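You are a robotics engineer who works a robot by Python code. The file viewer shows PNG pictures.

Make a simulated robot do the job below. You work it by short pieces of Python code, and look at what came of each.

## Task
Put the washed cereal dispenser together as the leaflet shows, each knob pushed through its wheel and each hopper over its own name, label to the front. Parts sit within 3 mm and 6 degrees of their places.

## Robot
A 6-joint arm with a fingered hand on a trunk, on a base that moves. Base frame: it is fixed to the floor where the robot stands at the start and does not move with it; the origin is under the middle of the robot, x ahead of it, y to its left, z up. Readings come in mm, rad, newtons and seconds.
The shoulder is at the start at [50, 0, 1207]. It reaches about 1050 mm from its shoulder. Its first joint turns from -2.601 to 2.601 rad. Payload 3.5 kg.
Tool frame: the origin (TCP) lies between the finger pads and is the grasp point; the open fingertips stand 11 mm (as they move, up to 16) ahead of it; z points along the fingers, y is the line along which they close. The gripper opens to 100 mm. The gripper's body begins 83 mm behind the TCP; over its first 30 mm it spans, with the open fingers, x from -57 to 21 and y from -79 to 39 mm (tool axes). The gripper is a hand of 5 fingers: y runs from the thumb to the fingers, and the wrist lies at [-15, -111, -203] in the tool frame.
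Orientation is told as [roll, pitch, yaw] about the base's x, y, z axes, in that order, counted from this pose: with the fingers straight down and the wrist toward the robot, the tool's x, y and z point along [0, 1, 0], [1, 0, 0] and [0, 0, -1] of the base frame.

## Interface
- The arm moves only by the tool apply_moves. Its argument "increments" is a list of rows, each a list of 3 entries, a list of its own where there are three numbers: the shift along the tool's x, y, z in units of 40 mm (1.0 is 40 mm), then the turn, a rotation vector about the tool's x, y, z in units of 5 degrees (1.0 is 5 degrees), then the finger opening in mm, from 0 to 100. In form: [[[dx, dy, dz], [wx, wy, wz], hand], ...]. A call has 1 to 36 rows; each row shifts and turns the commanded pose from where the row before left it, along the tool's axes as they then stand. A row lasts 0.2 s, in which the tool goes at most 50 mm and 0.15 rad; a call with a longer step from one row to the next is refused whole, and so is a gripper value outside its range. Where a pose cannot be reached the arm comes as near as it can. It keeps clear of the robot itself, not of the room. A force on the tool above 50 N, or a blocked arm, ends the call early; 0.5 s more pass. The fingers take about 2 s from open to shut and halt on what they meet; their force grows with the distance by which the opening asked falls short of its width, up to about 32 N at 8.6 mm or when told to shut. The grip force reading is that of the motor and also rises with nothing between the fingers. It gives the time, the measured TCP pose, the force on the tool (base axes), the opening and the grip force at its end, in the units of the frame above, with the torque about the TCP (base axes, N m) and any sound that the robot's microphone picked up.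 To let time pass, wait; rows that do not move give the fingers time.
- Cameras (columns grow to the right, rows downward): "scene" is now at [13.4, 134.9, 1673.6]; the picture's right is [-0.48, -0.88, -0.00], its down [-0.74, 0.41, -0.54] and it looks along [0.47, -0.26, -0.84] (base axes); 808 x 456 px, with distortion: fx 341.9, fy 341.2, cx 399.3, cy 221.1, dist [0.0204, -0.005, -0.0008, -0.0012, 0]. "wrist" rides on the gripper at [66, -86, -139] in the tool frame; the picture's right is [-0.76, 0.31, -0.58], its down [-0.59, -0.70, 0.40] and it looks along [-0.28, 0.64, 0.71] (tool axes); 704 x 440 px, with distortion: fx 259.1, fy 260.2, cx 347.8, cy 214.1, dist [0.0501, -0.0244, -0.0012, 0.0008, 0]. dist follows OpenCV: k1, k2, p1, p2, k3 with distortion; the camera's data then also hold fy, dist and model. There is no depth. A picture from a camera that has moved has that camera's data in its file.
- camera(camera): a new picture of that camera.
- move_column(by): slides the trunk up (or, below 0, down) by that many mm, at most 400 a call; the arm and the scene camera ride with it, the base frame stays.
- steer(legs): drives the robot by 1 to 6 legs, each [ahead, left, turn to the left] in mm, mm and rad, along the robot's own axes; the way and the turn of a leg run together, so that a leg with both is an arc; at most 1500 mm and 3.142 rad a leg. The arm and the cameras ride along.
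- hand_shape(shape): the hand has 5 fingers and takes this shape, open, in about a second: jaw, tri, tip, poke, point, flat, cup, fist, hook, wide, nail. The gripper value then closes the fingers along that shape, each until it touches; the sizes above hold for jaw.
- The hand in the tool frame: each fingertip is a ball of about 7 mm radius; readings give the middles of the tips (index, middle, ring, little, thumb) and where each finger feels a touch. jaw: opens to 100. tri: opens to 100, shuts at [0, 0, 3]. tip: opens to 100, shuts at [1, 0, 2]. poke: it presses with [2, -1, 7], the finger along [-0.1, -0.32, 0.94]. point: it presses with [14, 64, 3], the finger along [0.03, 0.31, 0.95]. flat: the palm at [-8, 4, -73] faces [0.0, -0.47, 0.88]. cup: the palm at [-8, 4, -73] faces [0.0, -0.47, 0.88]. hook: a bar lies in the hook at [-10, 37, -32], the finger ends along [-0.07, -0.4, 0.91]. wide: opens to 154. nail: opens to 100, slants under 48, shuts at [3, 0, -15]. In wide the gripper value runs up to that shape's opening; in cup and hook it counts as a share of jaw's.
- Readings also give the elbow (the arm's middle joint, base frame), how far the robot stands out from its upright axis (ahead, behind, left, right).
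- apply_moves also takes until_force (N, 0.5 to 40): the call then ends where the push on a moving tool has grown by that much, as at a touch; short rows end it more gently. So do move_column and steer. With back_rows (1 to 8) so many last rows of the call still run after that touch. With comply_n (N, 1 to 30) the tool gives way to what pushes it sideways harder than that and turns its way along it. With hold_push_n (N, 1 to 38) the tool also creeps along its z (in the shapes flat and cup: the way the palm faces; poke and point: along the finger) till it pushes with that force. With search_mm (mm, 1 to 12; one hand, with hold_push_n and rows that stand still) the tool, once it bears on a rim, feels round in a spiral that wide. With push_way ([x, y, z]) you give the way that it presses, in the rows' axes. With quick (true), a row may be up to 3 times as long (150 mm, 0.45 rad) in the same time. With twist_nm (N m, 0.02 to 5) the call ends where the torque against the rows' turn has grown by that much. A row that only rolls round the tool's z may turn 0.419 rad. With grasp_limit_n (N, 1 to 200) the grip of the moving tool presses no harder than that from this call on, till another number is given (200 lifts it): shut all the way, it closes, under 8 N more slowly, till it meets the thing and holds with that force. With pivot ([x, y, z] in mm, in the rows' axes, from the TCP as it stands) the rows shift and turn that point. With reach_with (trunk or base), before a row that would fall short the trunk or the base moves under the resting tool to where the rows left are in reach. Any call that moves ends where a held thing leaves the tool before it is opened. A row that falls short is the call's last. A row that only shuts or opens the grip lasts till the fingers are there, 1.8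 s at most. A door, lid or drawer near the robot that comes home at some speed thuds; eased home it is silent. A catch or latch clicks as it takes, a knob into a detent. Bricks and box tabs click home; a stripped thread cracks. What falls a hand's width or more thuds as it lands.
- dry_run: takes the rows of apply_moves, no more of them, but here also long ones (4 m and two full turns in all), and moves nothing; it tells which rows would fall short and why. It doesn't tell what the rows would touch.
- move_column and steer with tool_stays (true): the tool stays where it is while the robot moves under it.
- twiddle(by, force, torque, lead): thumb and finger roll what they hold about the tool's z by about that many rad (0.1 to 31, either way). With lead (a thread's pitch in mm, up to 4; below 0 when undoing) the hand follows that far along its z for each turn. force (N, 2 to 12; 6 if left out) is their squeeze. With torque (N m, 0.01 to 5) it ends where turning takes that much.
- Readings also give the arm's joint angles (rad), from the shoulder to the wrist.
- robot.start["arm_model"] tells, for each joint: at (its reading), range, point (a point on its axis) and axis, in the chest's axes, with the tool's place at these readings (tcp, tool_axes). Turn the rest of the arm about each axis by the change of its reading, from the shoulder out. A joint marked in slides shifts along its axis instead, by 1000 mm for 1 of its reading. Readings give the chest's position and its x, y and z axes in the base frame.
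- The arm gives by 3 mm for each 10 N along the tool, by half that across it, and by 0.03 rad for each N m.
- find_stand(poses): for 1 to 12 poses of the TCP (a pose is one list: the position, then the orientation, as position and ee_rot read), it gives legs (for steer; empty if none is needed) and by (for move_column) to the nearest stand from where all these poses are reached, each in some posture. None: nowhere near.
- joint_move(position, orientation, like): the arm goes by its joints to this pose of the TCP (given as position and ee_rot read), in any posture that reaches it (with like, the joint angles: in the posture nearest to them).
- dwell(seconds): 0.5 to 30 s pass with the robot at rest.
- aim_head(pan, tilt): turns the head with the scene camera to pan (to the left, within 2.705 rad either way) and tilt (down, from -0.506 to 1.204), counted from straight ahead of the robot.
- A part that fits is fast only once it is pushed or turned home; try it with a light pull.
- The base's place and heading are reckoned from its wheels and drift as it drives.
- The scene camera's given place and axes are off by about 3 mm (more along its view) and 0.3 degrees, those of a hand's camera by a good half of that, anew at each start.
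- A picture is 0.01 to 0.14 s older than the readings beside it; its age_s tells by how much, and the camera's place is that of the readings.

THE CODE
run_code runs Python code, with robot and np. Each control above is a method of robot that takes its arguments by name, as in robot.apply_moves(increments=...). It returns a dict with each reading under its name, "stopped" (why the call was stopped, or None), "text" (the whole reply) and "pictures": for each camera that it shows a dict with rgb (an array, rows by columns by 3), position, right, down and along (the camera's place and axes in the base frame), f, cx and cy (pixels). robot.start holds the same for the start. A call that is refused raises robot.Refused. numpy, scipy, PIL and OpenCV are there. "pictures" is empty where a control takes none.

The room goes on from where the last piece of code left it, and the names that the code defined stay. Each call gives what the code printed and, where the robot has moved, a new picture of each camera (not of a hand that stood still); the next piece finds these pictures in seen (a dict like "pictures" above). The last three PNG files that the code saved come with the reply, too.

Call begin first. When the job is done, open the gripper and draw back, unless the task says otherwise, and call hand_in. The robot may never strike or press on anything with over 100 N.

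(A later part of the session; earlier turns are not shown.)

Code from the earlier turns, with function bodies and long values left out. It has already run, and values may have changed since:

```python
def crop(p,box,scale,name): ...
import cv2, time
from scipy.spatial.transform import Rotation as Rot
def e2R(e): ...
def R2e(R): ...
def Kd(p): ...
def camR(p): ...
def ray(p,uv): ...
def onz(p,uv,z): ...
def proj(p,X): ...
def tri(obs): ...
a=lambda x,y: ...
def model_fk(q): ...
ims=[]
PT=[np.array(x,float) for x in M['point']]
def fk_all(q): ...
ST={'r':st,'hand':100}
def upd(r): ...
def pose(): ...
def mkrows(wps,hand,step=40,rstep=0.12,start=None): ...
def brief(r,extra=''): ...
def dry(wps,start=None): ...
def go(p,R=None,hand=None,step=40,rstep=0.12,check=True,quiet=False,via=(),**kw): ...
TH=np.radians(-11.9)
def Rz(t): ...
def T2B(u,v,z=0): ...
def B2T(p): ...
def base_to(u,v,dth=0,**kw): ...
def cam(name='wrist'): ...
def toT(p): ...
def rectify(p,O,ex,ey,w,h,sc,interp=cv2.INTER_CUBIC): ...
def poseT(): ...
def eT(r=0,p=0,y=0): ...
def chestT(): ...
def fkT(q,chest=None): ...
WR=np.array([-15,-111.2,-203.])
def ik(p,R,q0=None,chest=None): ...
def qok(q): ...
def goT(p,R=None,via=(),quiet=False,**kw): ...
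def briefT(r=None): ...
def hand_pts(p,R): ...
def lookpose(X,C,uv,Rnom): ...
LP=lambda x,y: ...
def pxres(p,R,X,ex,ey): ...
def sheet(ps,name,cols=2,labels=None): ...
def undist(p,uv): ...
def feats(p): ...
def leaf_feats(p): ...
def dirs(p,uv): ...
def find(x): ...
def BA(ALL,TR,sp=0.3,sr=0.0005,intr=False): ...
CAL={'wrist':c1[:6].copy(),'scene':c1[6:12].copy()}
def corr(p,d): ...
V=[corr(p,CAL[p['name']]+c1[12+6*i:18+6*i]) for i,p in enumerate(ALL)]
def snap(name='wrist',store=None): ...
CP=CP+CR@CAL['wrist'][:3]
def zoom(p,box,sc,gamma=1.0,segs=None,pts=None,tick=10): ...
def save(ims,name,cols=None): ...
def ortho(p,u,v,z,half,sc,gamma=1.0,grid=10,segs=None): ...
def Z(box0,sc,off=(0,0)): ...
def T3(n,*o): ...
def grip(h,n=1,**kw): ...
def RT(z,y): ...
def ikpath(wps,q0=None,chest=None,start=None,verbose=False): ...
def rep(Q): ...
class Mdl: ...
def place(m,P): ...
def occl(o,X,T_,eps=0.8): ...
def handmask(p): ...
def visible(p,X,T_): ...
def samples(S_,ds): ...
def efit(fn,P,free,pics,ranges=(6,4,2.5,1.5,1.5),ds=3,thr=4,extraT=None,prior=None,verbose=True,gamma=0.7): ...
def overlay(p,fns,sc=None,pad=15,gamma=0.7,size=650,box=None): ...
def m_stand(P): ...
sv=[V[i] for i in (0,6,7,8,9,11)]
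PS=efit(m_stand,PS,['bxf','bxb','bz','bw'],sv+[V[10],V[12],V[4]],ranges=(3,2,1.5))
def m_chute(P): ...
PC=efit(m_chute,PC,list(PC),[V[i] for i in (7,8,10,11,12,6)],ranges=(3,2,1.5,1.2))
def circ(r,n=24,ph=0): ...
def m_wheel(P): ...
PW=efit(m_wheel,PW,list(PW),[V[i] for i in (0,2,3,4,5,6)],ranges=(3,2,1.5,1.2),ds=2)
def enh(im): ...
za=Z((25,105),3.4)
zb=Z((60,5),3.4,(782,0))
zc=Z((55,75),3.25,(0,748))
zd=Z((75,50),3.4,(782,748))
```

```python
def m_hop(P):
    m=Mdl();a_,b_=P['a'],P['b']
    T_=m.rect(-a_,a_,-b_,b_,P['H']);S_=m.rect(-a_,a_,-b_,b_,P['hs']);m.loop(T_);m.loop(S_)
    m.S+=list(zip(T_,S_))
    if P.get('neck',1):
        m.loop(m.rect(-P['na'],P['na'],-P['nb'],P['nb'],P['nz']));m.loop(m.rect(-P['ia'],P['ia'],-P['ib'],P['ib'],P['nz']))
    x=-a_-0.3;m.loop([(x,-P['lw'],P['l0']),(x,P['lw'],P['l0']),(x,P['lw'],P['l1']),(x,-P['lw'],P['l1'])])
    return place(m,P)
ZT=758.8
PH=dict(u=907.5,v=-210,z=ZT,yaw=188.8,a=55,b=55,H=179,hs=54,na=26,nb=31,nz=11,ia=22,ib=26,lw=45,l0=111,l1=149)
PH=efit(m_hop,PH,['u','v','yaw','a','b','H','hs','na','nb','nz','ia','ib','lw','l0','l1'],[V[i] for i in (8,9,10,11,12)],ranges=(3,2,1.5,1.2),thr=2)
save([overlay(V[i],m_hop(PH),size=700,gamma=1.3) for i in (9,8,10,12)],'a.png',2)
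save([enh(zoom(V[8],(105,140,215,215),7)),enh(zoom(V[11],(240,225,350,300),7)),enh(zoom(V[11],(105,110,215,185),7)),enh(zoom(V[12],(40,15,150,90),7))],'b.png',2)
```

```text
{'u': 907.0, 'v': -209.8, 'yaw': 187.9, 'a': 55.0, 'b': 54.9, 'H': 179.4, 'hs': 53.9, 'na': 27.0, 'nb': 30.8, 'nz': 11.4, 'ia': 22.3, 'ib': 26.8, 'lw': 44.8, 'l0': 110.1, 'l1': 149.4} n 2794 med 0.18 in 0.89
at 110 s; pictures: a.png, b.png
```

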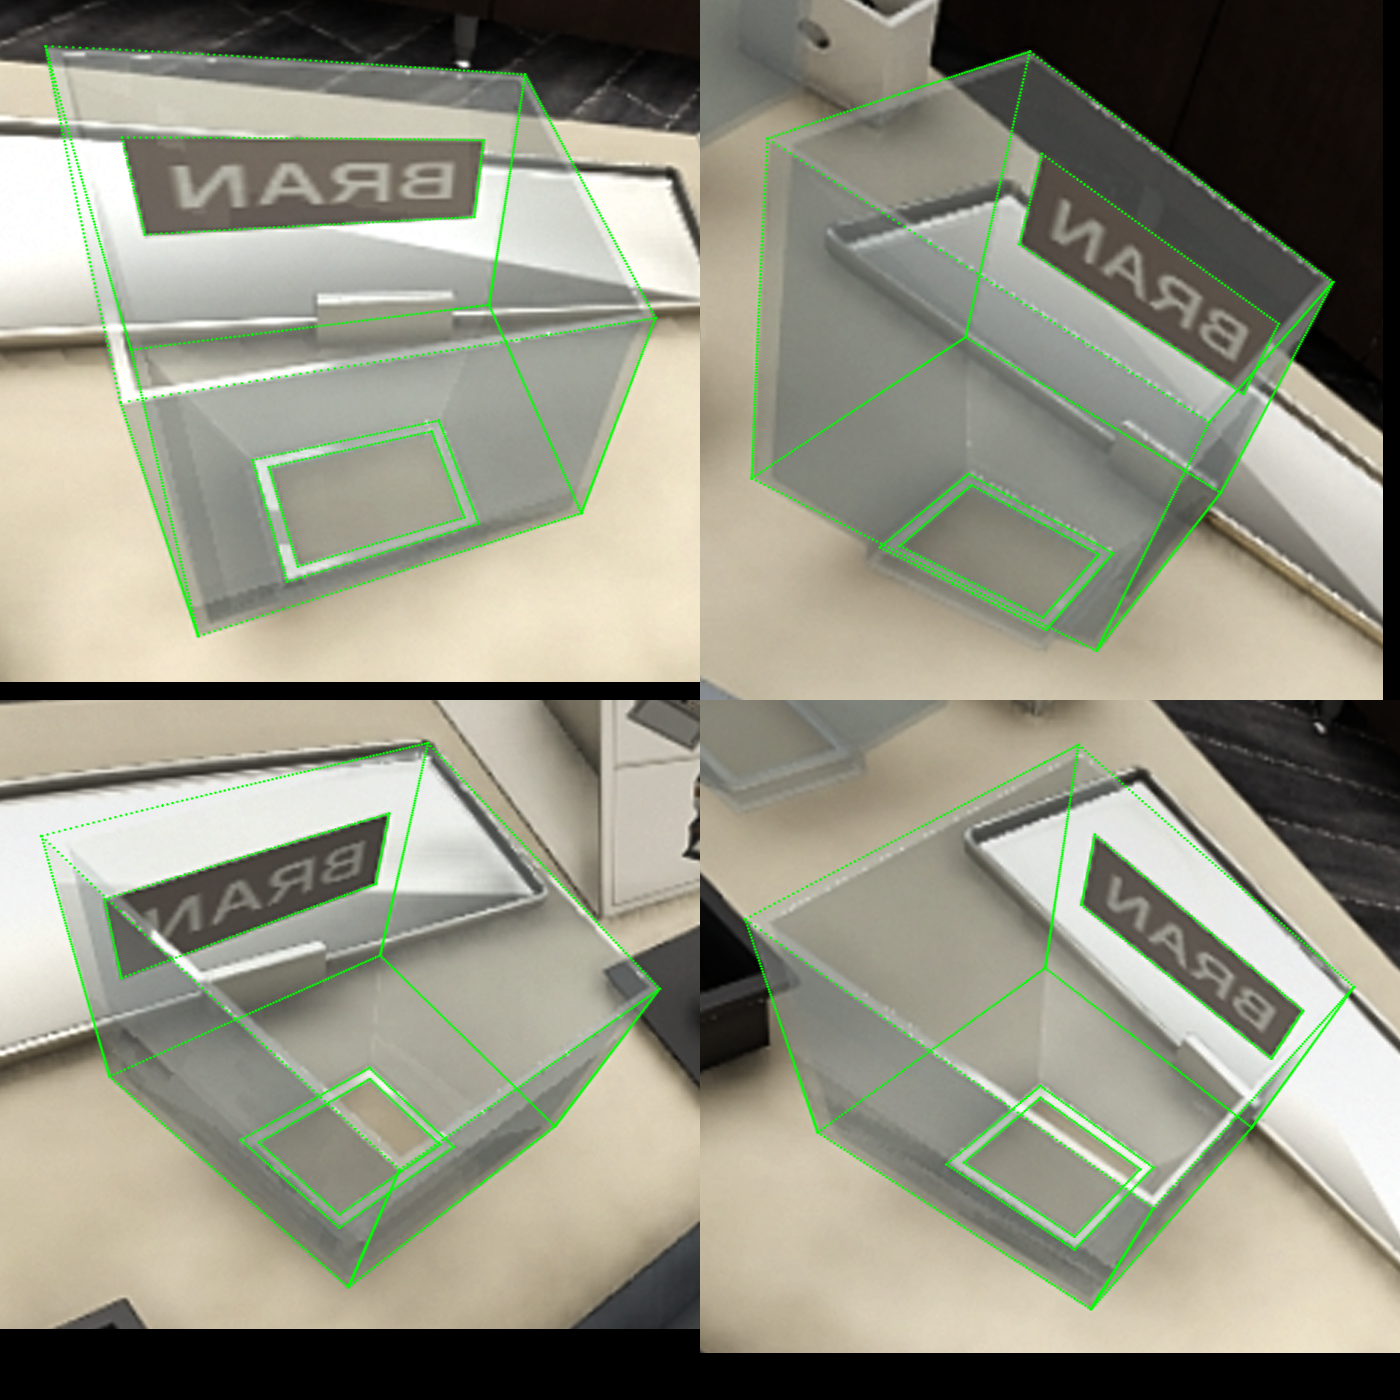

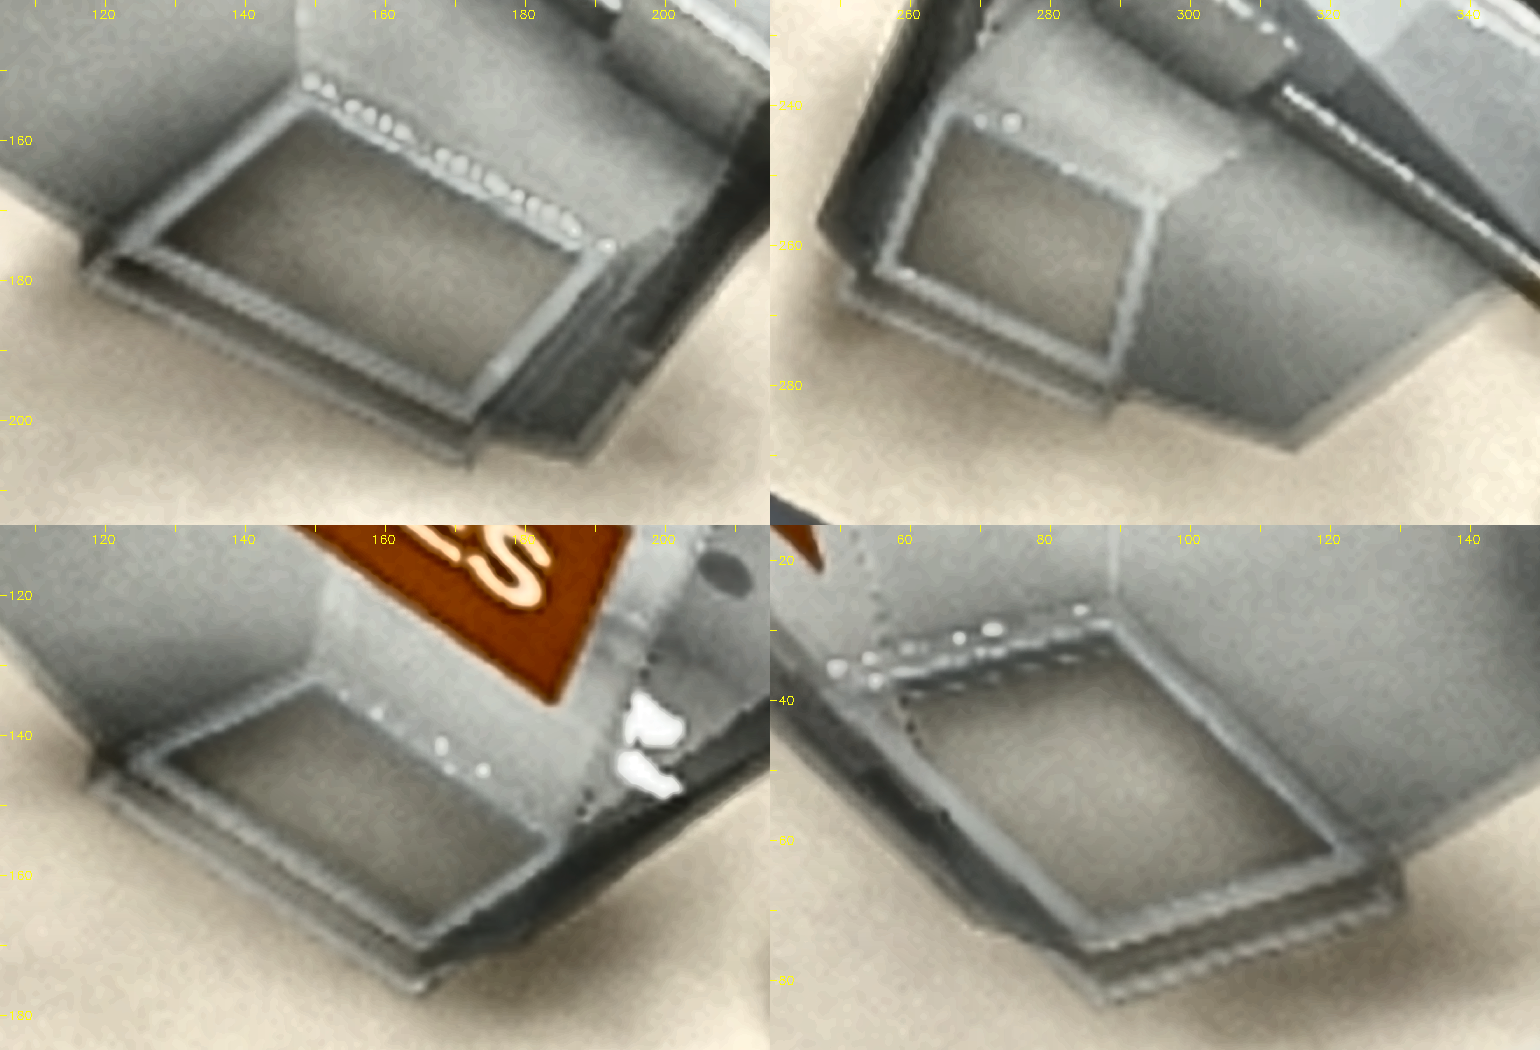

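```python
def snap(name='wrist',store=None):
    r=robot.camera(camera=name);p=toT(r['pictures'][name]);p['name']=name
    if 'position' in r: upd(r)
    p['tool']=poseT();p['tips']=ST['r']['fingertips'];p=corr(p,CAL[name])
    if store is not None: store.append(p)
    return p
upd(robot.hand_shape(shape='tri'));grip(60,2)
HV=[]
for p,e in [((600,-130,1100),(0,0,100)),((590,-600,1100),(0,0,-80))]:
    R=eT(*e);rep(ikpath([(p,R)]))
    goT(p,R,via=[((720,-420,1100),eT())]);snap('scene',HV)
ims=[]
for h in HV:
    tp,tR=h['tool'];c=proj(h,tp+tR@np.array([0,-50,-100]))[0].astype(int)
    im=zoom(h,(c[0]-75,c[1]-75,c[0]+75,c[1]+75),5.3,0.7,pts=[tp,tp+tR@CP,tp+tR@WR]+[tp+tR@np.array(t) for t in h['tips']]);ims.append(im)
save(ims,'a.png')
```

```text
end [-0.31  1.74  0.    0.11  0.64 -1.62 -1.36] min [-0.31  1.68  0.    0.06  0.26 -1.62 -1.36] max [ 0.24  1.74  0.    0.11  0.64 -1.08 -0.44] ok True
Traceback (most recent call last):
  File "code30", line 12, in <module>
    goT(p,R,via=[((720,-420,1100),eT())]);snap('scene',HV)
    ~~~^^^^^^^^^^^^^^^^^^^^^^^^^^^^^^^^^^
  File "code9", line 29, in goT
    r=go(T2B(*p),None if R is None else Rz(TH)@R,via=v,quiet=True,**kw)
  File "code6", line 31, in go
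    if 'would fall short' in t: raise RuntimeError(t)
                                ^^^^^^^^^^^^^^^^^^^^^
RuntimeError: would fall short: row 9 (row 9: the arm would meet the robot's body; short by 29.0 mm and 0.157 rad; no clear posture reaches the last pose from here; it does with the base 0.0 mm ahead and -100.0 to the left; it does with the tool turned by [0.175, -0.192, 0.0] rad about the base axes; with reach_with the robot looks for a place from which the rows are in reach)
at 113 s; pictures: scene, wrist
```

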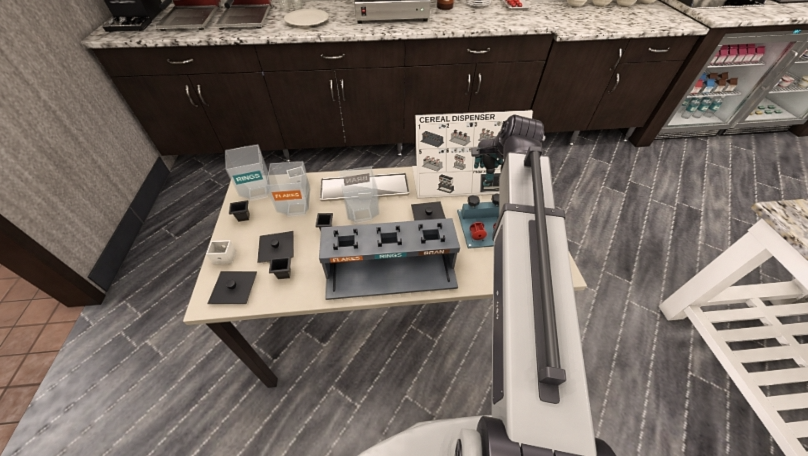

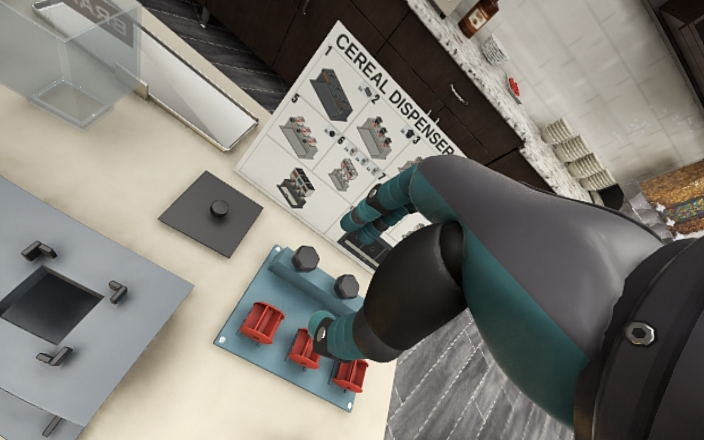

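```python
HV=[]
for p,e in [((650,-150,1080),(0,0,85)),((650,-550,1080),(0,0,-80))]:
    R=eT(*e)
    goT(p,R,via=[((720,-420,1080),eT())]);snap('scene',HV)
ims=[]
for h in HV:
    tp,tR=h['tool'];c=proj(h,tp+tR@np.array([0,-50,-100]))[0].astype(int)
    im=zoom(h,(c[0]-75,c[1]-75,c[0]+75,c[1]+75),5.3,0.7,pts=[tp,tp+tR@CP,tp+tR@WR]+[tp+tR@np.array(t) for t in h['tips']]);ims.append(im)
save(ims,'a.png')
```

```text
T [ 648.7 -149.  1078.6] rpy [-0.2  0.1 85.1] F [ 0.7 -0.3 -0.2] Tq [ 0.04 -0.03  0.04] op 60.0 gf 0.1 q [-0.26  1.7   0.    0.12  0.6  -1.46 -1.21] 
T [ 648.7 -549.3 1077.6] rpy [ -0.1   0.4 -80.2] F [-0.4  0.5 -0.4] Tq [-0.02  0.01  0.01] op 60.0 gf 0.0 q [ 0.05  1.71  0.    0.06 -0.62 -1.55  1.31]
at 122 s; pictures: scene, wrist, a.png
```

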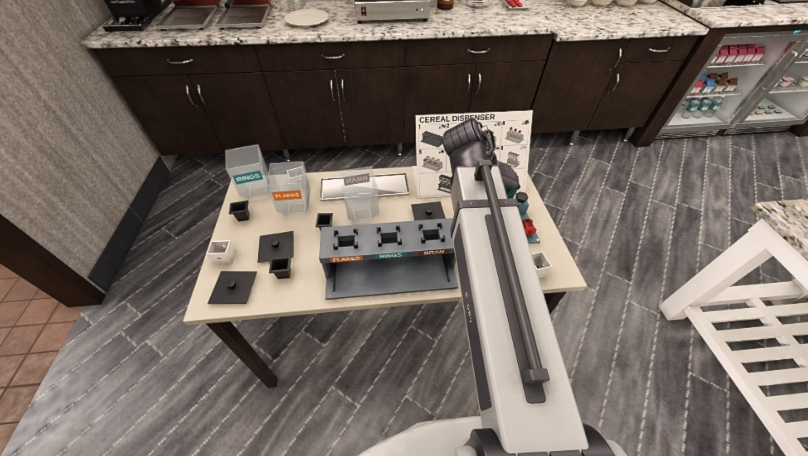

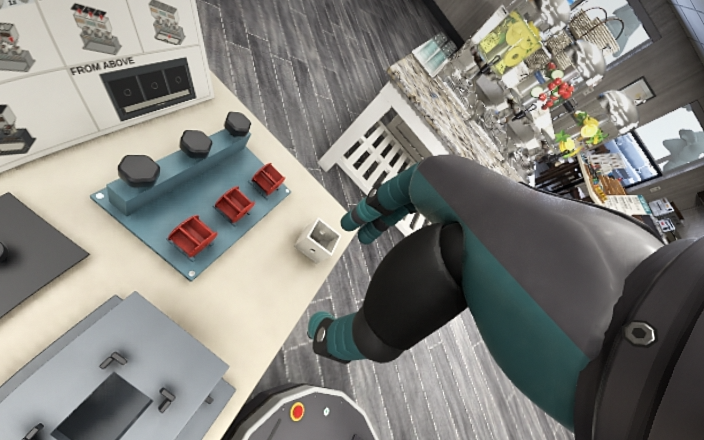

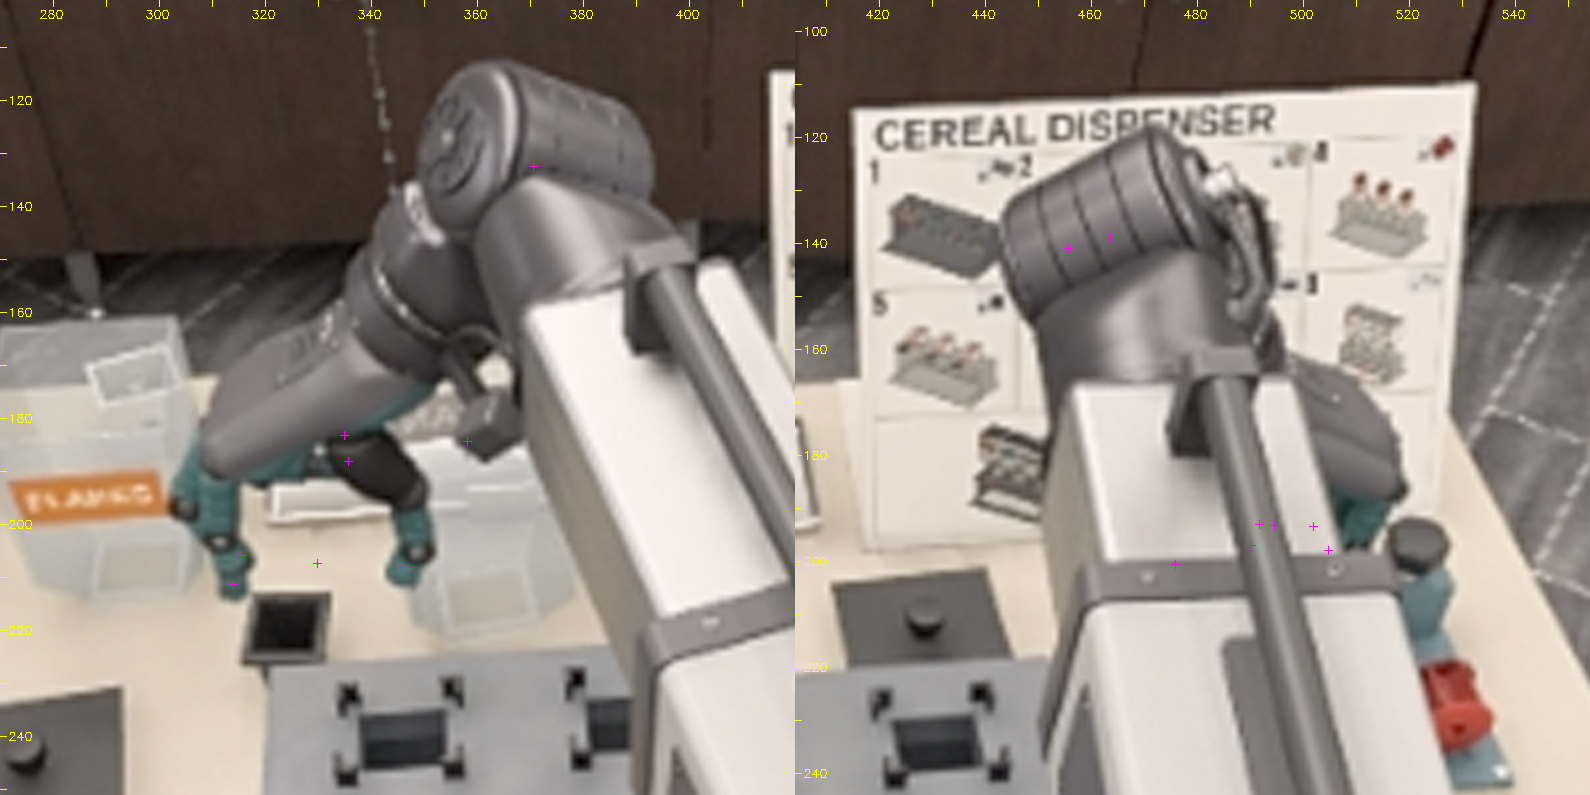

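```python
SC=V[14]
def draw_all(p,objs,box,sc,gamma=0.8):
    return overlay(p,[f(P) for f,P in objs],sc=sc,box=np.array(box),gamma=gamma)
save(zoom(SC,(195,135,345,315),7,0.8),'a.png')
save([zoom(V[11],(0,0,270,220),3.2,0.8),zoom(V[7],(130,0,330,220),3.2,0.8)],'b.png')
```

```text
at 122 s; pictures: a.png, b.png
```

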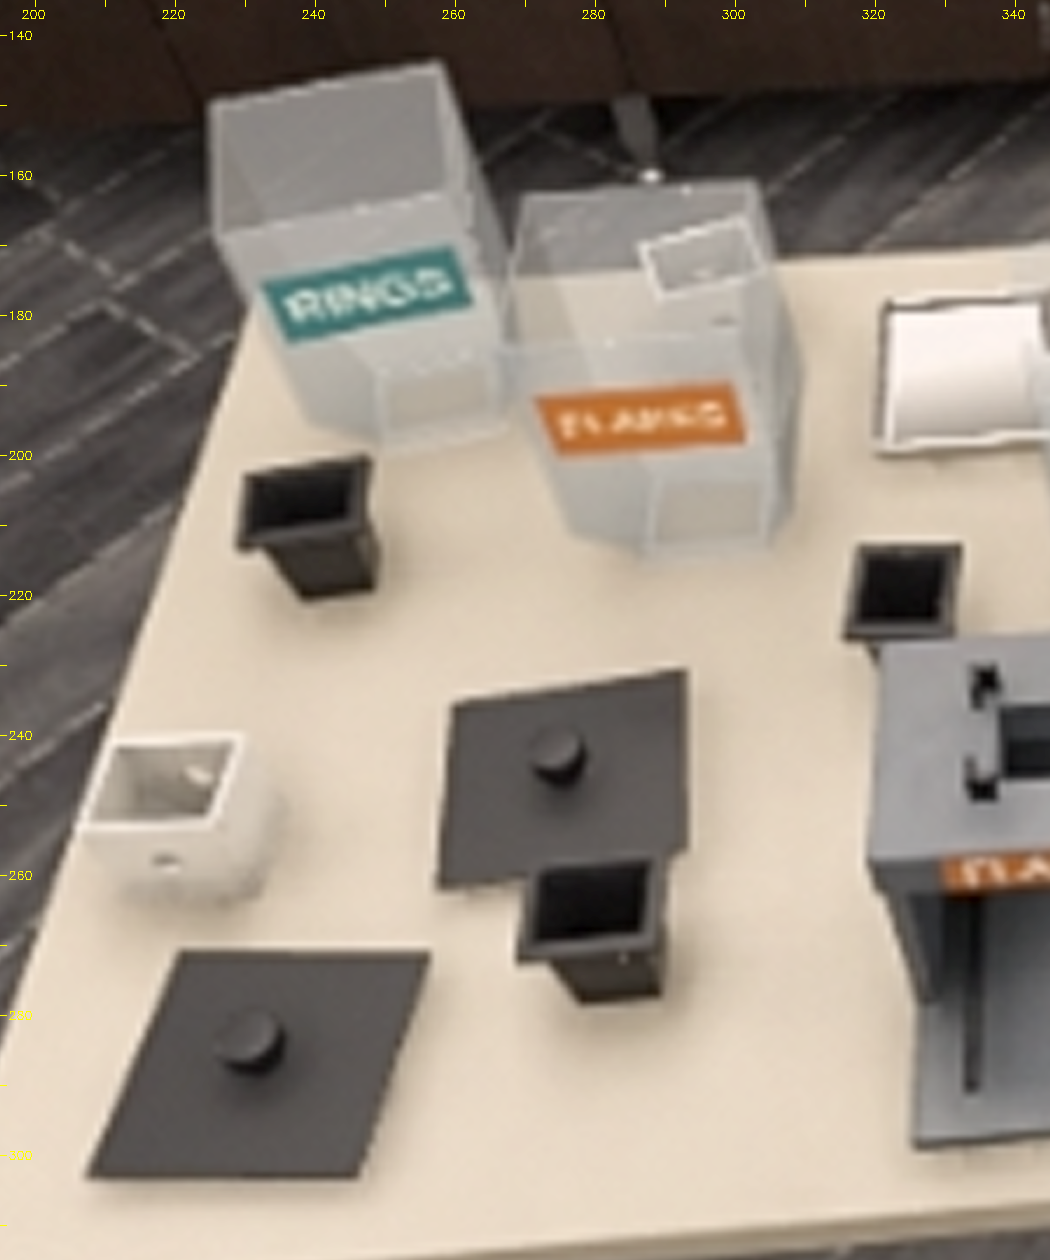

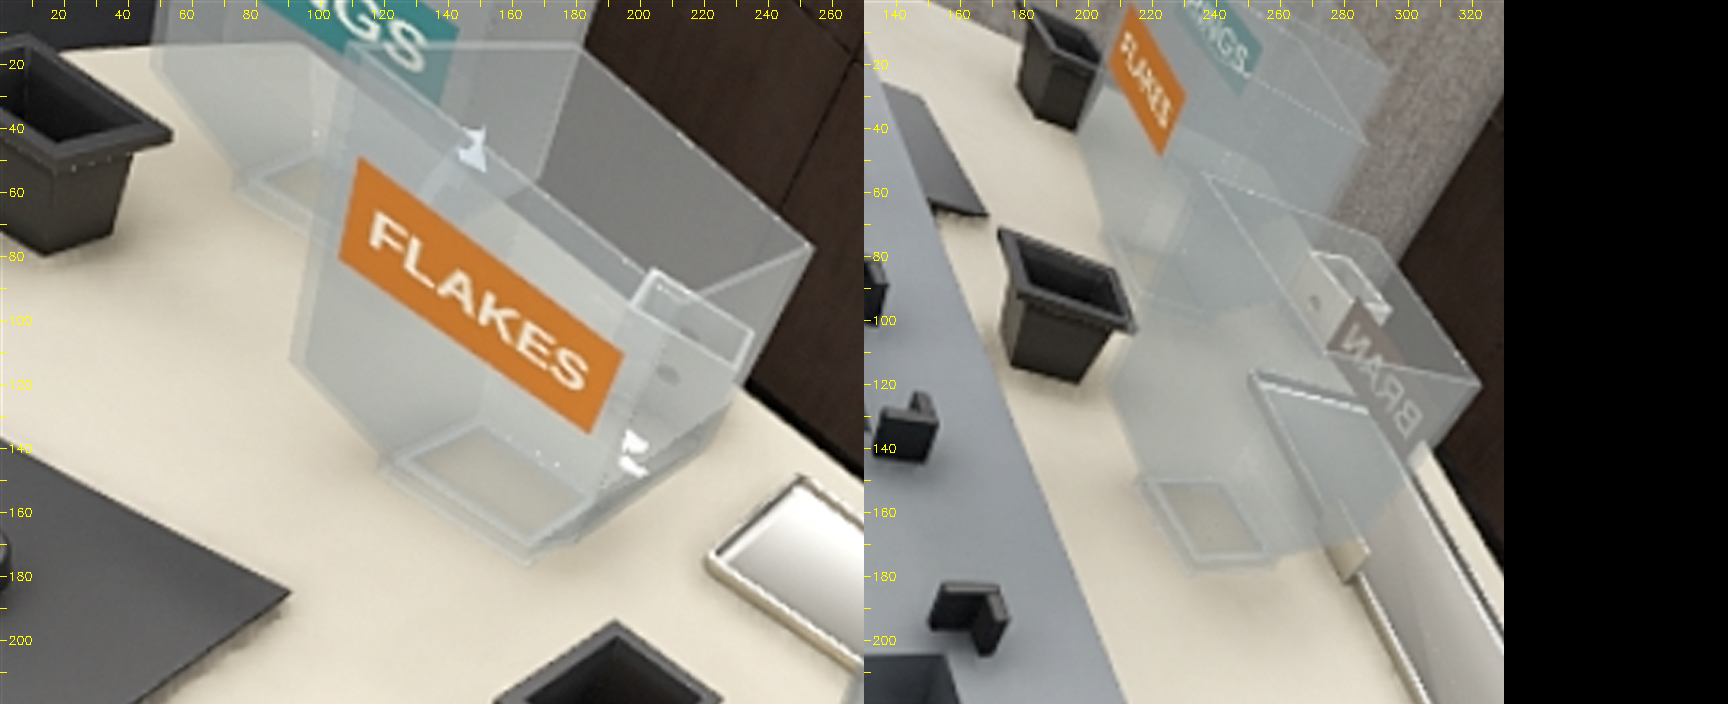

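```python
zs=Z((195,135),7)
def init4(p,pts,z):
    # corners: FL,FR,BR,BL
    X=np.array([onz(p,q,z) for q in pts]);c=X.mean(0);d=(X[0]-X[1])+(X[3]-X[2]);return dict(u=c[0],v=c[1],yaw=np.degrees(np.arctan2(-d[0],d[1]))),np.linalg.norm(d)/2
def m_house(P):
    m=Mdl();O=m.rect(-26,26,-30,30,0);I=m.rect(-P['ia'],P['ia'],-P['ib'],P['ib'],0);B_=m.rect(-26,26,-30,30,-P['H']);IB=m.rect(-P['ia'],P['ia'],-P['ib'],P['ib'],-P['H'])
    m.loop(O);m.loop(I);m.loop(B_);m.walls(O,B_);m.walls(O,I,False);m.walls(I,IB,False)
    for x in (-26,26,-P['ia'],P['ia']): m.loop([(x,y,z-P['hz']) for y,z in circ(P['hr'],10)])
    return place(m,P)
def m_lid(P):
    m=Mdl();a_=P['a'];m.box(-a_,a_,-a_,a_,-P['t'],0,vert=False)
    A_=[(x,y,0) for x,y in circ(P['kr'],16)];B_=[(x,y,P['kh']) for x,y in circ(P['kr'],16)];m.loop(A_);m.loop(B_);m.walls(A_,B_,False);m.cap(B_)
    return place(m,P)
OB={}
def addo(n,f,base,p,pts,z,zz=None,dy=0):
    d,L=init4(p,pts,z);d['yaw']+=dy;P=dict(base);P.update(d);P['z']=z if zz is None else zz;OB[n]=(f,P);print(n,{k:round(v,1) for k,v in d.items()},round(L,1))
PHO=dict(H=57,ia=22,ib=26,hz=26,hr=6.5);PL=dict(a=55,t=3,kr=12,kh=18)
OB['stand']=(m_stand,PS);OB['chB']=(m_chute,PC);OB['BRAN']=(m_hop,PH);OB['w1']=(m_wheel,PW)
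addo('RINGS',m_hop,PH,SC,[zs(215,240),zs(455,190),zs(440,60),zs(208,102)],938.2,ZT)
addo('FLAKES',m_hop,PH,SC,[zs(500,348),zs(745,330),zs(755,180),zs(521,195)],938.2,ZT)
addo('chA',m_chute,PC,SC,[zs(235,545),zs(365,522),zs(372,455),zs(245,473)],815.8)
addo('chC',m_chute,PC,SC,[zs(515,958),zs(655,948),zs(668,853),zs(530,862)],815.8)
addo('hoA',m_house,PHO,SC,[zs(82,830),zs(215,825),zs(243,733),zs(112,738)],815.8)
addo('hoB',m_house,PHO,SC,[zs(658,302),zs(767,272),zs(745,215),zs(638,243)],815.8)
addo('lid1',m_lid,PL,SC,[zs(87,1177),zs(358,1177),zs(431,952),zs(178,952)],768)
addo('lid2',m_lid,PL,SC,[zs(437,888),zs(690,852),zs(689,668),zs(453,704)],768)
addo('lid3',m_lid,PL,V[13],[(226,362),(309,330),(293,255),(215,267)],768)
OB['hoC']=(m_house,dict(PHO,u=619.7,v=-749.1,z=815.8,yaw=98.6))
def fit(n,pics,free=('u','v','yaw'),**kw):
    f,P=OB[n];print(n,end=' ');P=efit(f,P,list(free),pics,**kw);OB[n]=(f,P);return P
fit('hoC',[V[4],V[5],snap(),V[13]],['u','v','z','yaw','ia','ib','H','hz','hr'],ranges=(3,2,1.5))
fit('lid3',[V[i] for i in (0,2,4,6,7,8,9,10,13)],['u','v','z','yaw','a','kr','kh'],ranges=(5,3,2,1.5))
fit('FLAKES',[V[11],V[7],SC],ranges=(4,2,1.5),thr=2)
fit('RINGS',[V[11],SC],ranges=(4,2,1.5),thr=2)
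for n in ('chA','chC'): fit(n,[SC],ranges=(2,1.5))
save(draw_all(SC,OB.values(),(180,130,600,330),3.8),'a.png')
save([overlay(V[i],m_lid(OB['lid3'][1]),size=400) for i in (0,2,4,6)]+[overlay(V[i],m_house(OB['hoC'][1]),size=400) for i in (4,5)],'b.png',3)
```

```text
RINGS {'u': np.float64(1060.1), 'v': np.float64(183.6), 'yaw': np.float64(14.2)} 110.4
FLAKES {'u': np.float64(959.6), 'v': np.float64(27.1), 'yaw': np.float64(1.1)} 109.9
chA {'u': np.float64(938.8), 'v': np.float64(213.1), 'yaw': np.float64(8.3)} 60.5
chC {'u': np.float64(678.5), 'v': np.float64(39.6), 'yaw': np.float64(-0.7)} 58.7
hoA {'u': np.float64(764.5), 'v': np.float64(238.5), 'yaw': np.float64(-2.6)} 57.5
hoB {'u': np.float64(1106.7), 'v': np.float64(36.2), 'yaw': np.float64(19.0)} 59.5
lid1 {'u': np.float64(643.6), 'v': np.float64(185.0), 'yaw': np.float64(-5.6)} 111.9
lid2 {'u': np.float64(788.9), 'v': np.float64(77.3), 'yaw': np.float64(5.6)} 112.4
lid3 {'u': np.float64(887.5), 'v': np.float64(-450.5), 'yaw': np.float64(2.4)} 112.2
hoC {'u': 619.6, 'v': -749.1, 'z': 816.1, 'yaw': 98.5, 'ia': 21.9, 'ib': 26.7, 'H': 56.0, 'hz': 26.3, 'hr': 6.7} n 694 med 0.29 in 0.74
lid3 {'u': 887.5, 'v': -450.1, 'z': 768.0, 'yaw': 2.4, 'a': 56.5, 'kr': 11.4, 'kh': 20.4} n 1950 med 0.21 in 0.8
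FLAKES {'u': 959.6, 'v': 27.8, 'yaw': 1.2} n 1616 med 0.25 in 0.85
RINGS {'u': 1060.3, 'v': 183.4, 'yaw': 13.0} n 881 med 0.28 in 0.74
chA {'u': 938.6, 'v': 213.7, 'yaw': 8.0} n 227 med 0.29 in 0.74
chC {'u': 680.2, 'v': 39.2, 'yaw': 2.7} n 208 med 0.32 in 0.78
at 122 s; pictures: a.png, b.png
```

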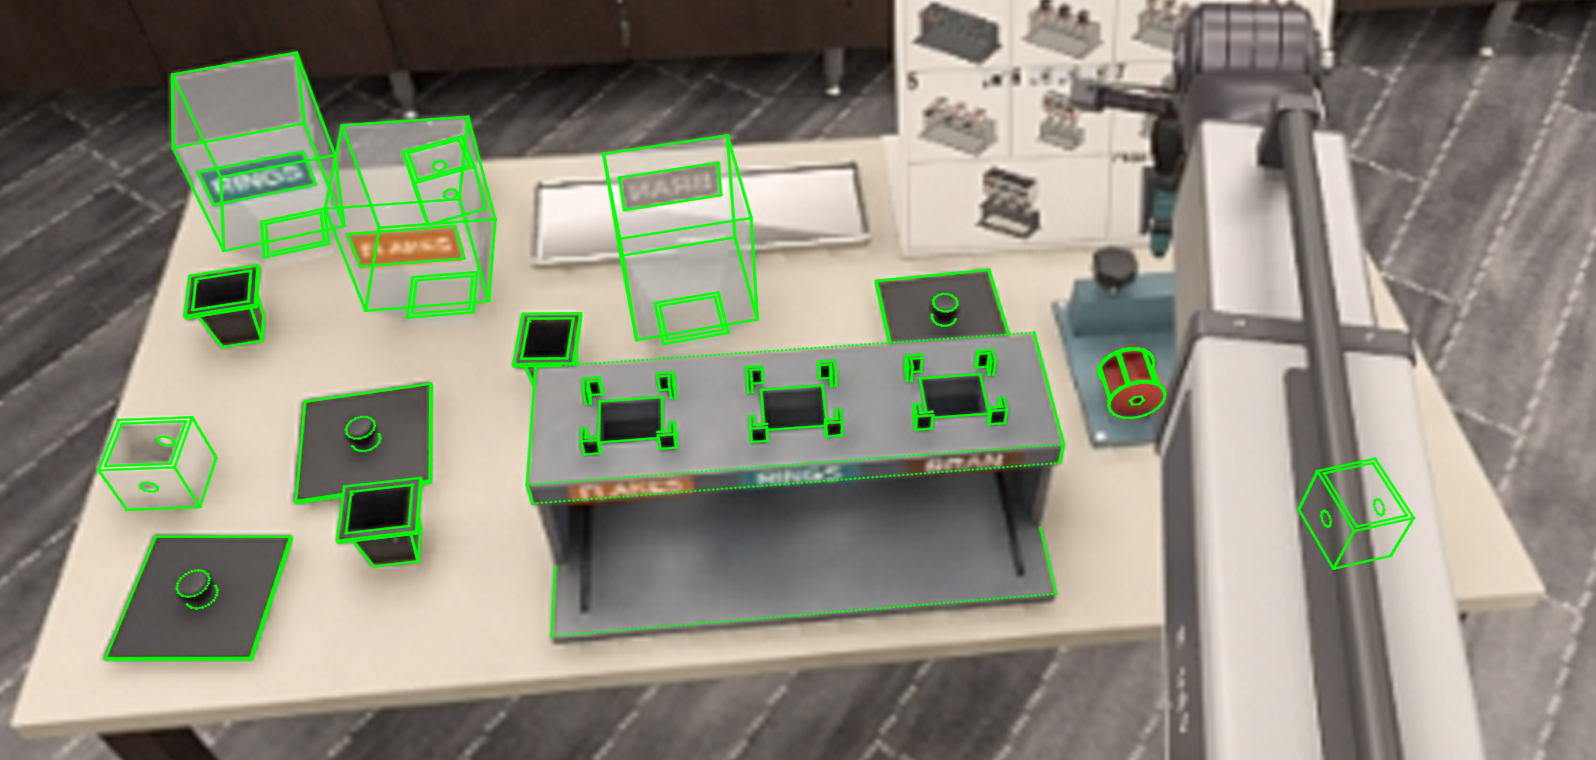

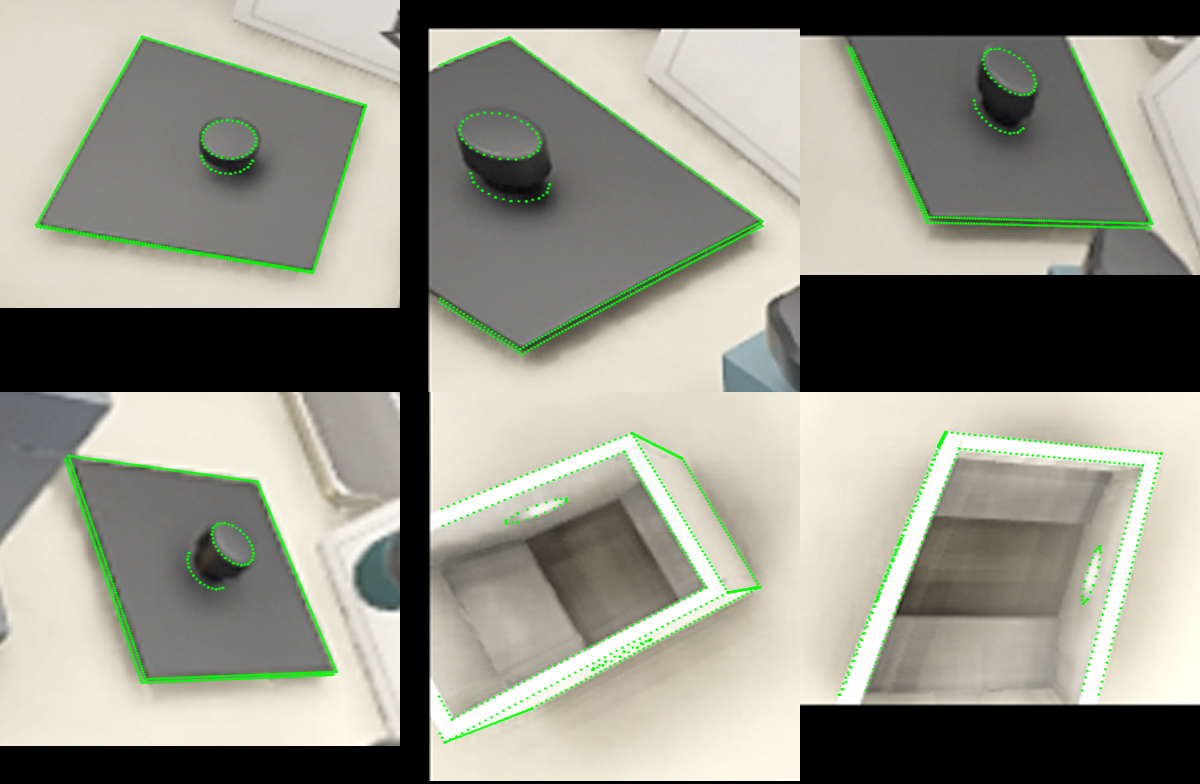

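```python
OFF=np.zeros(3)
def T2B(u,v,z=0): return Rz(TH)@np.array([u,v,z],float)+OFF
def B2T(p): return Rz(-TH)@(np.array(p,float)-OFF)
def vT(x): return Rz(-TH)@np.array(x,float)
def toT(p):
    q=dict(p);q['position']=B2T(p['position'])
    for k in ('right','down','along'): q[k]=vT(p[k])
    return q
def briefT(r=None):
    r=r or ST['r'];p,R=poseT()
    print('T',np.round(p,1),'rpy',np.round(np.degrees(R2e(R)),1),'F',vT(r['wrist_force']).round(1),'Tq',vT(r['wrist_torque']).round(2),'op',r['opening'],'gf',r['gripper_force'],'q',np.round(r['joint angles'],2),('STOP: '+r['stopped']) if r['stopped'] else '')
    known=('time','position','ee_rot','wrist_','opening','gripper_force','shape','fingertips','joint','elbow','trunk travel','robot x','stands out','chest','head pan')
    for l in r['text'].split('\n'):
        if not l.startswith(known): print('   ',l)
def reloc(pics,ranges=(6,4,2.5,1.5,1.2),extraT=None):
    global TH,OFF
    P=efit(m_stand,PS,['u','v','yaw'],pics,ranges=ranges,extraT=extraT)
    dy=np.radians(P['yaw']-PS['yaw']);cB=T2B(P['u'],P['v'],0);TH=TH+dy;OFF=cB-Rz(TH)@np.array([PS['u'],PS['v'],0])
    print('reloc',round(P['u']-PS['u'],1),round(P['v']-PS['v'],1),round(np.degrees(dy),2))
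    for p in pics:
        c=np.array([P['u'],P['v'],0]);c0=np.array([PS['u'],PS['v'],0]);Rr=Rz(-dy)
        p['position']=Rr@(p['position']-c)+c0
        for k in ('right','down','along'): p[k]=Rr@p[k]
        p['tool']=(Rr@(p['tool'][0]-c)+c0,Rr@p['tool'][1])
def boxes(skip=()):
    B=[('table',(865,-295,ZT-20),0,(312,612,20))]
    for n,(f,P) in OB.items():
        if n in skip: continue
        c=lambda dz,dx=0:(P['u']+dx,P['v'],P['z']+dz)
        if f is m_stand:
            B+=[('standtop',c(-12,2.5),0,(57,200,12)),('standbase',c(-134,-9),0,(99,200,6)),('standback',c(-70,55),0,(5,200,70))]
            for sy in (-1,1): B.append(('standside',(P['u']+8,P['v']+sy*195,P['z']-70),0,(52,5,70)))
            if 'brk' not in skip:
                for k in (-1,0,1): B.append(('brk%d'%k,(P['u'],P['v']+125*k,P['z']+8),0,(30.5,34.5,8.5)))
        elif n[:2] in('ch','ho'): B.append((n,c(-28.5),P['yaw'],(26,30,28.5)))
        elif n in('BRAN','RINGS','FLAKES'): B+=[(n,c(116.5),P['yaw'],(55,55,63)),(n,c(27),P['yaw'],(42,44,27))]
        elif n[:3]=='lid': B+=[(n,c(-4),P['yaw'],(56.5,56.5,4)),(n,c(10),0,(12,12,10.5))]
        elif n[0]=='w': B.append((n,c(0),P['yaw'],(20,25,25)))
        elif n[0]=='k': B.append((n,c(-7),0,(19,19,8)))
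    B+=[b for b in FIX if b[0] not in skip]
    return B
FIX=[('tray',(1055,-224,ZT+6),0,(60,171,6)),('traytab',(994,-224,ZT+17),0,(3,25,17)),('rackbar',(865,-680,ZT+35),0,(16,115,35)),('knobs',(865,-680,ZT+85),0,(20,100,20))]+[('leaflet',(985+k*19+60,-640,ZT+k*33+16),0,(60,222,17)) for k in range(8)]
def spheres(p,R,q=None,op=None,shape=None,held=()):
    op=ST['hand'] if op is None else op;shape=shape or ST['r']['shape'];ty=op/2+7.5;L=[]
    xs={'tip':[0],'tri':[8,-9],'nail':[2]}.get(shape,[6,-11,-28])
    for x in xs: L+=[((x,ty,3),7.5),((x,ty+3,-12),8.5),((x,ty*0.75+14,-26),9),((x,ty*0.6+22,-40),9.5),((x,ty*0.3+27,-56),10)]
    if shape in('jaw','wide'): L+=[((-43,ty,-15),7.5),((-44,ty*0.7+15,-40),9)]
    else:
        for x in ([-10] if shape!='tri' else [])+[-25,-42]: L+=[((x,-12,-36),8),((x,8,-27),9),((x,26,-38),10)]
    L+=[((0,-ty,3),7.5),((0,-ty-7,-11),10.5),((0,-ty*0.85-11,-26),10.5),((2,-ty*0.6-17,-44),13),((3,-ty*0.3-22,-65),16),((3,-22,-88),17)]
    for x in (8,-18,-42): L+=[((x,28,-72),13),((x,10,-87),16),((x,-10,-101),17),((x*0.7-5,-30,-116),19)]
    L+=[((-15,-52,-127),32),((-15,-72,-151),34),((-15,-92,-178),34),((-15,-111,-203),50),((66,-86,-143),20),((40,-80,-145),10)]+list(held)
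    C=np.array([c for c,_ in L],float)@R.T+p;rr=[r for _,r in L]
    cp,cR=chestT();sh=cp+cR@PT[1];w=p+R@WR;d=(sh-w)/np.linalg.norm(sh-w)
    ks=np.arange(45,420,30);C=np.vstack([C,w+ks[:,None]*d]);rr+=[45 if k<100 else 58 for k in ks]
    return C,np.array(rr)
def clear(p,R,B,**kw):
    C,rr=spheres(np.array(p,float),R,**kw);best=(1e9,'',0)
    for n,c,yaw,h in B:
        X=np.abs((C-c)@Rz(np.radians(yaw)))-h;d=np.linalg.norm(np.maximum(X,0),axis=1)+np.minimum(X.max(1),0)-rr;k=d.argmin()
        if d[k]<best[0]: best=(round(float(d[k]),1),n,(R.T@(C[k]-p)).round(0).tolist())
    return best
def pathclear(wps,skip=(),start=None,**kw):
    B=boxes(skip);p,R=poseT() if start is None else start;best=(1e9,)
    for p1,R1 in wps:
        p1=np.array(p1,float);R1=R if R1 is None else R1;rv=Rot.from_matrix(R.T@R1).as_rotvec();n=max(1,int(max(np.linalg.norm(p1-p)/12,np.linalg.norm(rv)/0.06)+1))
        for i in range(1,n+1):
            pp=p+(p1-p)*i/n;c=clear(pp,R@Rot.from_rotvec(rv*i/n).as_matrix(),B,**kw)
            if c[0]<best[0]: best=c+(pp.round(0).tolist(),)
        p,R=p1,R1
    return best
ST['held']=()
def mv(p,R=None,via=(),skip=(),minc=8,**kw):
    c=pathclear(list(via)+[(p,R)],skip,held=ST['held'])
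    if c[0]<minc: raise RuntimeError('clearance %s'%(c,))
    return goT(p,R,via=via,**kw)
OB['w2']=(m_wheel,dict(PW,v=-679.5,ph=0));OB['w3']=(m_wheel,dict(PW,v=-759.5,ph=0))
PHO.update(ib=26.5,hz=26.3,hr=6.7);PL.update(a=56.5,kr=11.4,kh=20.4)
for y in (-94.5,85.5,-4.5): print(y,clear((851.7,-84.6,816),eT(0,0,y),boxes(['chB']),op=66,shape='tri'))
mv((720,-450,1080),eT())
base_to(45,-20)
upd(robot.aim_head(pan=-0.25,tilt=0.9))
```

```text
-94.5 (0.7, 'FLAKES', [66.0, -86.0, -143.0])
85.5 (-8.9, 'BRAN', [-15.0, -52.0, -127.0])
-4.5 (16.6, 'BRAN', [-42.0, 28.0, -72.0])
T [ 721.4 -450.3 1081.1] rpy [-0.6  0.2  0.5] F [ 0.  -0.7 -0.4] Tq [ 0.03 -0.03  0.04] op 60.0 gf 0.2 q [ 0.09  1.72  0.    0.06  0.05 -1.08 -0.1 ] 
base [ 48.42 -26.08   0.  ] -0.017522138721121742 None
at 128 s; pictures: scene, wrist
```

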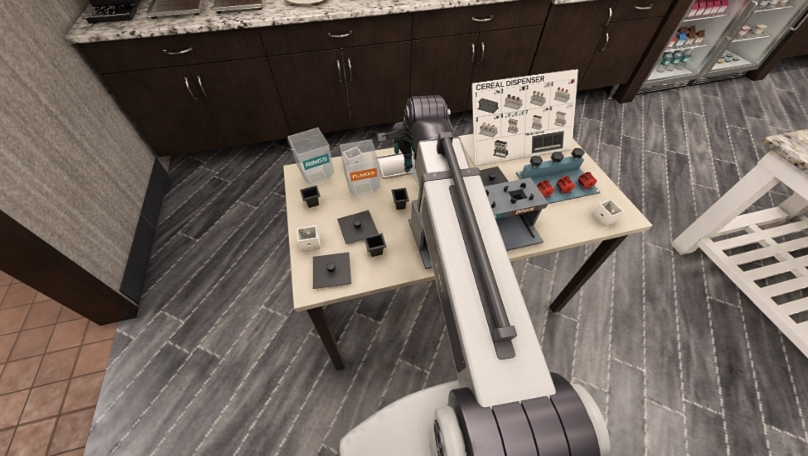

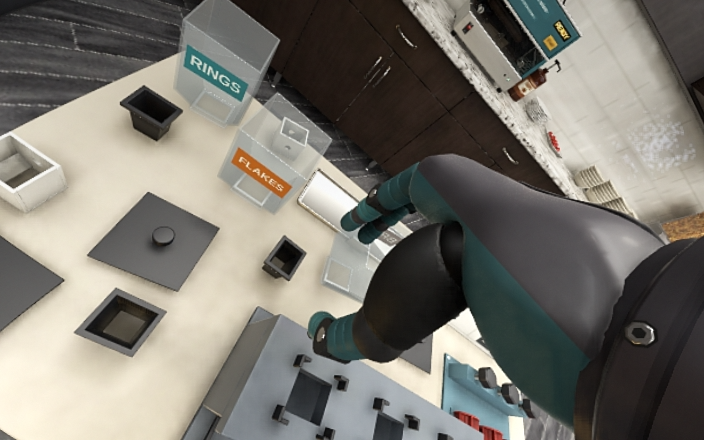

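```python
def look(p,R,store,**kw):
    mv(p,R,quiet=True,**kw);upd(robot.dwell(seconds=0.5));return snap(store=store)
A=[];snap(store=A)
look((680,-330,1000),eT(0,0,10),A);look((700,-200,1000),eT(0,0,-10),A)
reloc(A)
look((700,-60,960),eT(0,0,0),A);look((740,100,960),eT(0,0,0),A);look((830,140,990),eT(0,5,-10),A)
for n in ('chA','chB','chC','hoA','lid1','lid2'): fit(n,A,('u','v','z','yaw'),ranges=(4,2.5,1.5,1.2))
for n in ('FLAKES','RINGS','BRAN'): fit(n,A,ranges=(4,2.5,1.5,1.2),thr=2)
save([draw_all(p,OB.values(),(0,0,460,440),1.7) for p in A[2:]],'a.png',2)
```

```text
{'u': 685.2, 'v': -295.7, 'yaw': -0.1} n 1694 med 0.38 in 0.68
reloc -1.0 -2.2 -0.03
chA {'u': 939.6, 'v': 214.4, 'z': 815.6, 'yaw': 7.0} n 820 med 0.38 in 0.69
chB {'u': 852.2, 'v': -84.5, 'z': 815.9, 'yaw': 85.5} n 810 med 0.41 in 0.66
chC {'u': 681.2, 'v': 40.0, 'z': 815.3, 'yaw': 1.4} n 618 med 0.55 in 0.53
hoA {'u': 764.4, 'v': 239.2, 'z': 818.2, 'yaw': -2.3} n 590 med 0.37 in 0.74
lid1 {'u': 646.2, 'v': 184.7, 'z': 770.4, 'yaw': -5.8} n 295 med 0.4 in 0.66
lid2 {'u': 789.9, 'v': 78.5, 'z': 769.4, 'yaw': 5.9} n 1063 med 0.48 in 0.59
FLAKES {'u': 959.2, 'v': 27.9, 'yaw': 1.3} n 2189 med 0.32 in 0.72
RINGS {'u': 1059.2, 'v': 183.8, 'yaw': 13.3} n 1986 med 0.3 in 0.76
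BRAN {'u': 907.4, 'v': -209.5, 'yaw': 188.1} n 1521 med 0.27 in 0.79
at 139 s; pictures: scene, wrist, a.png
```

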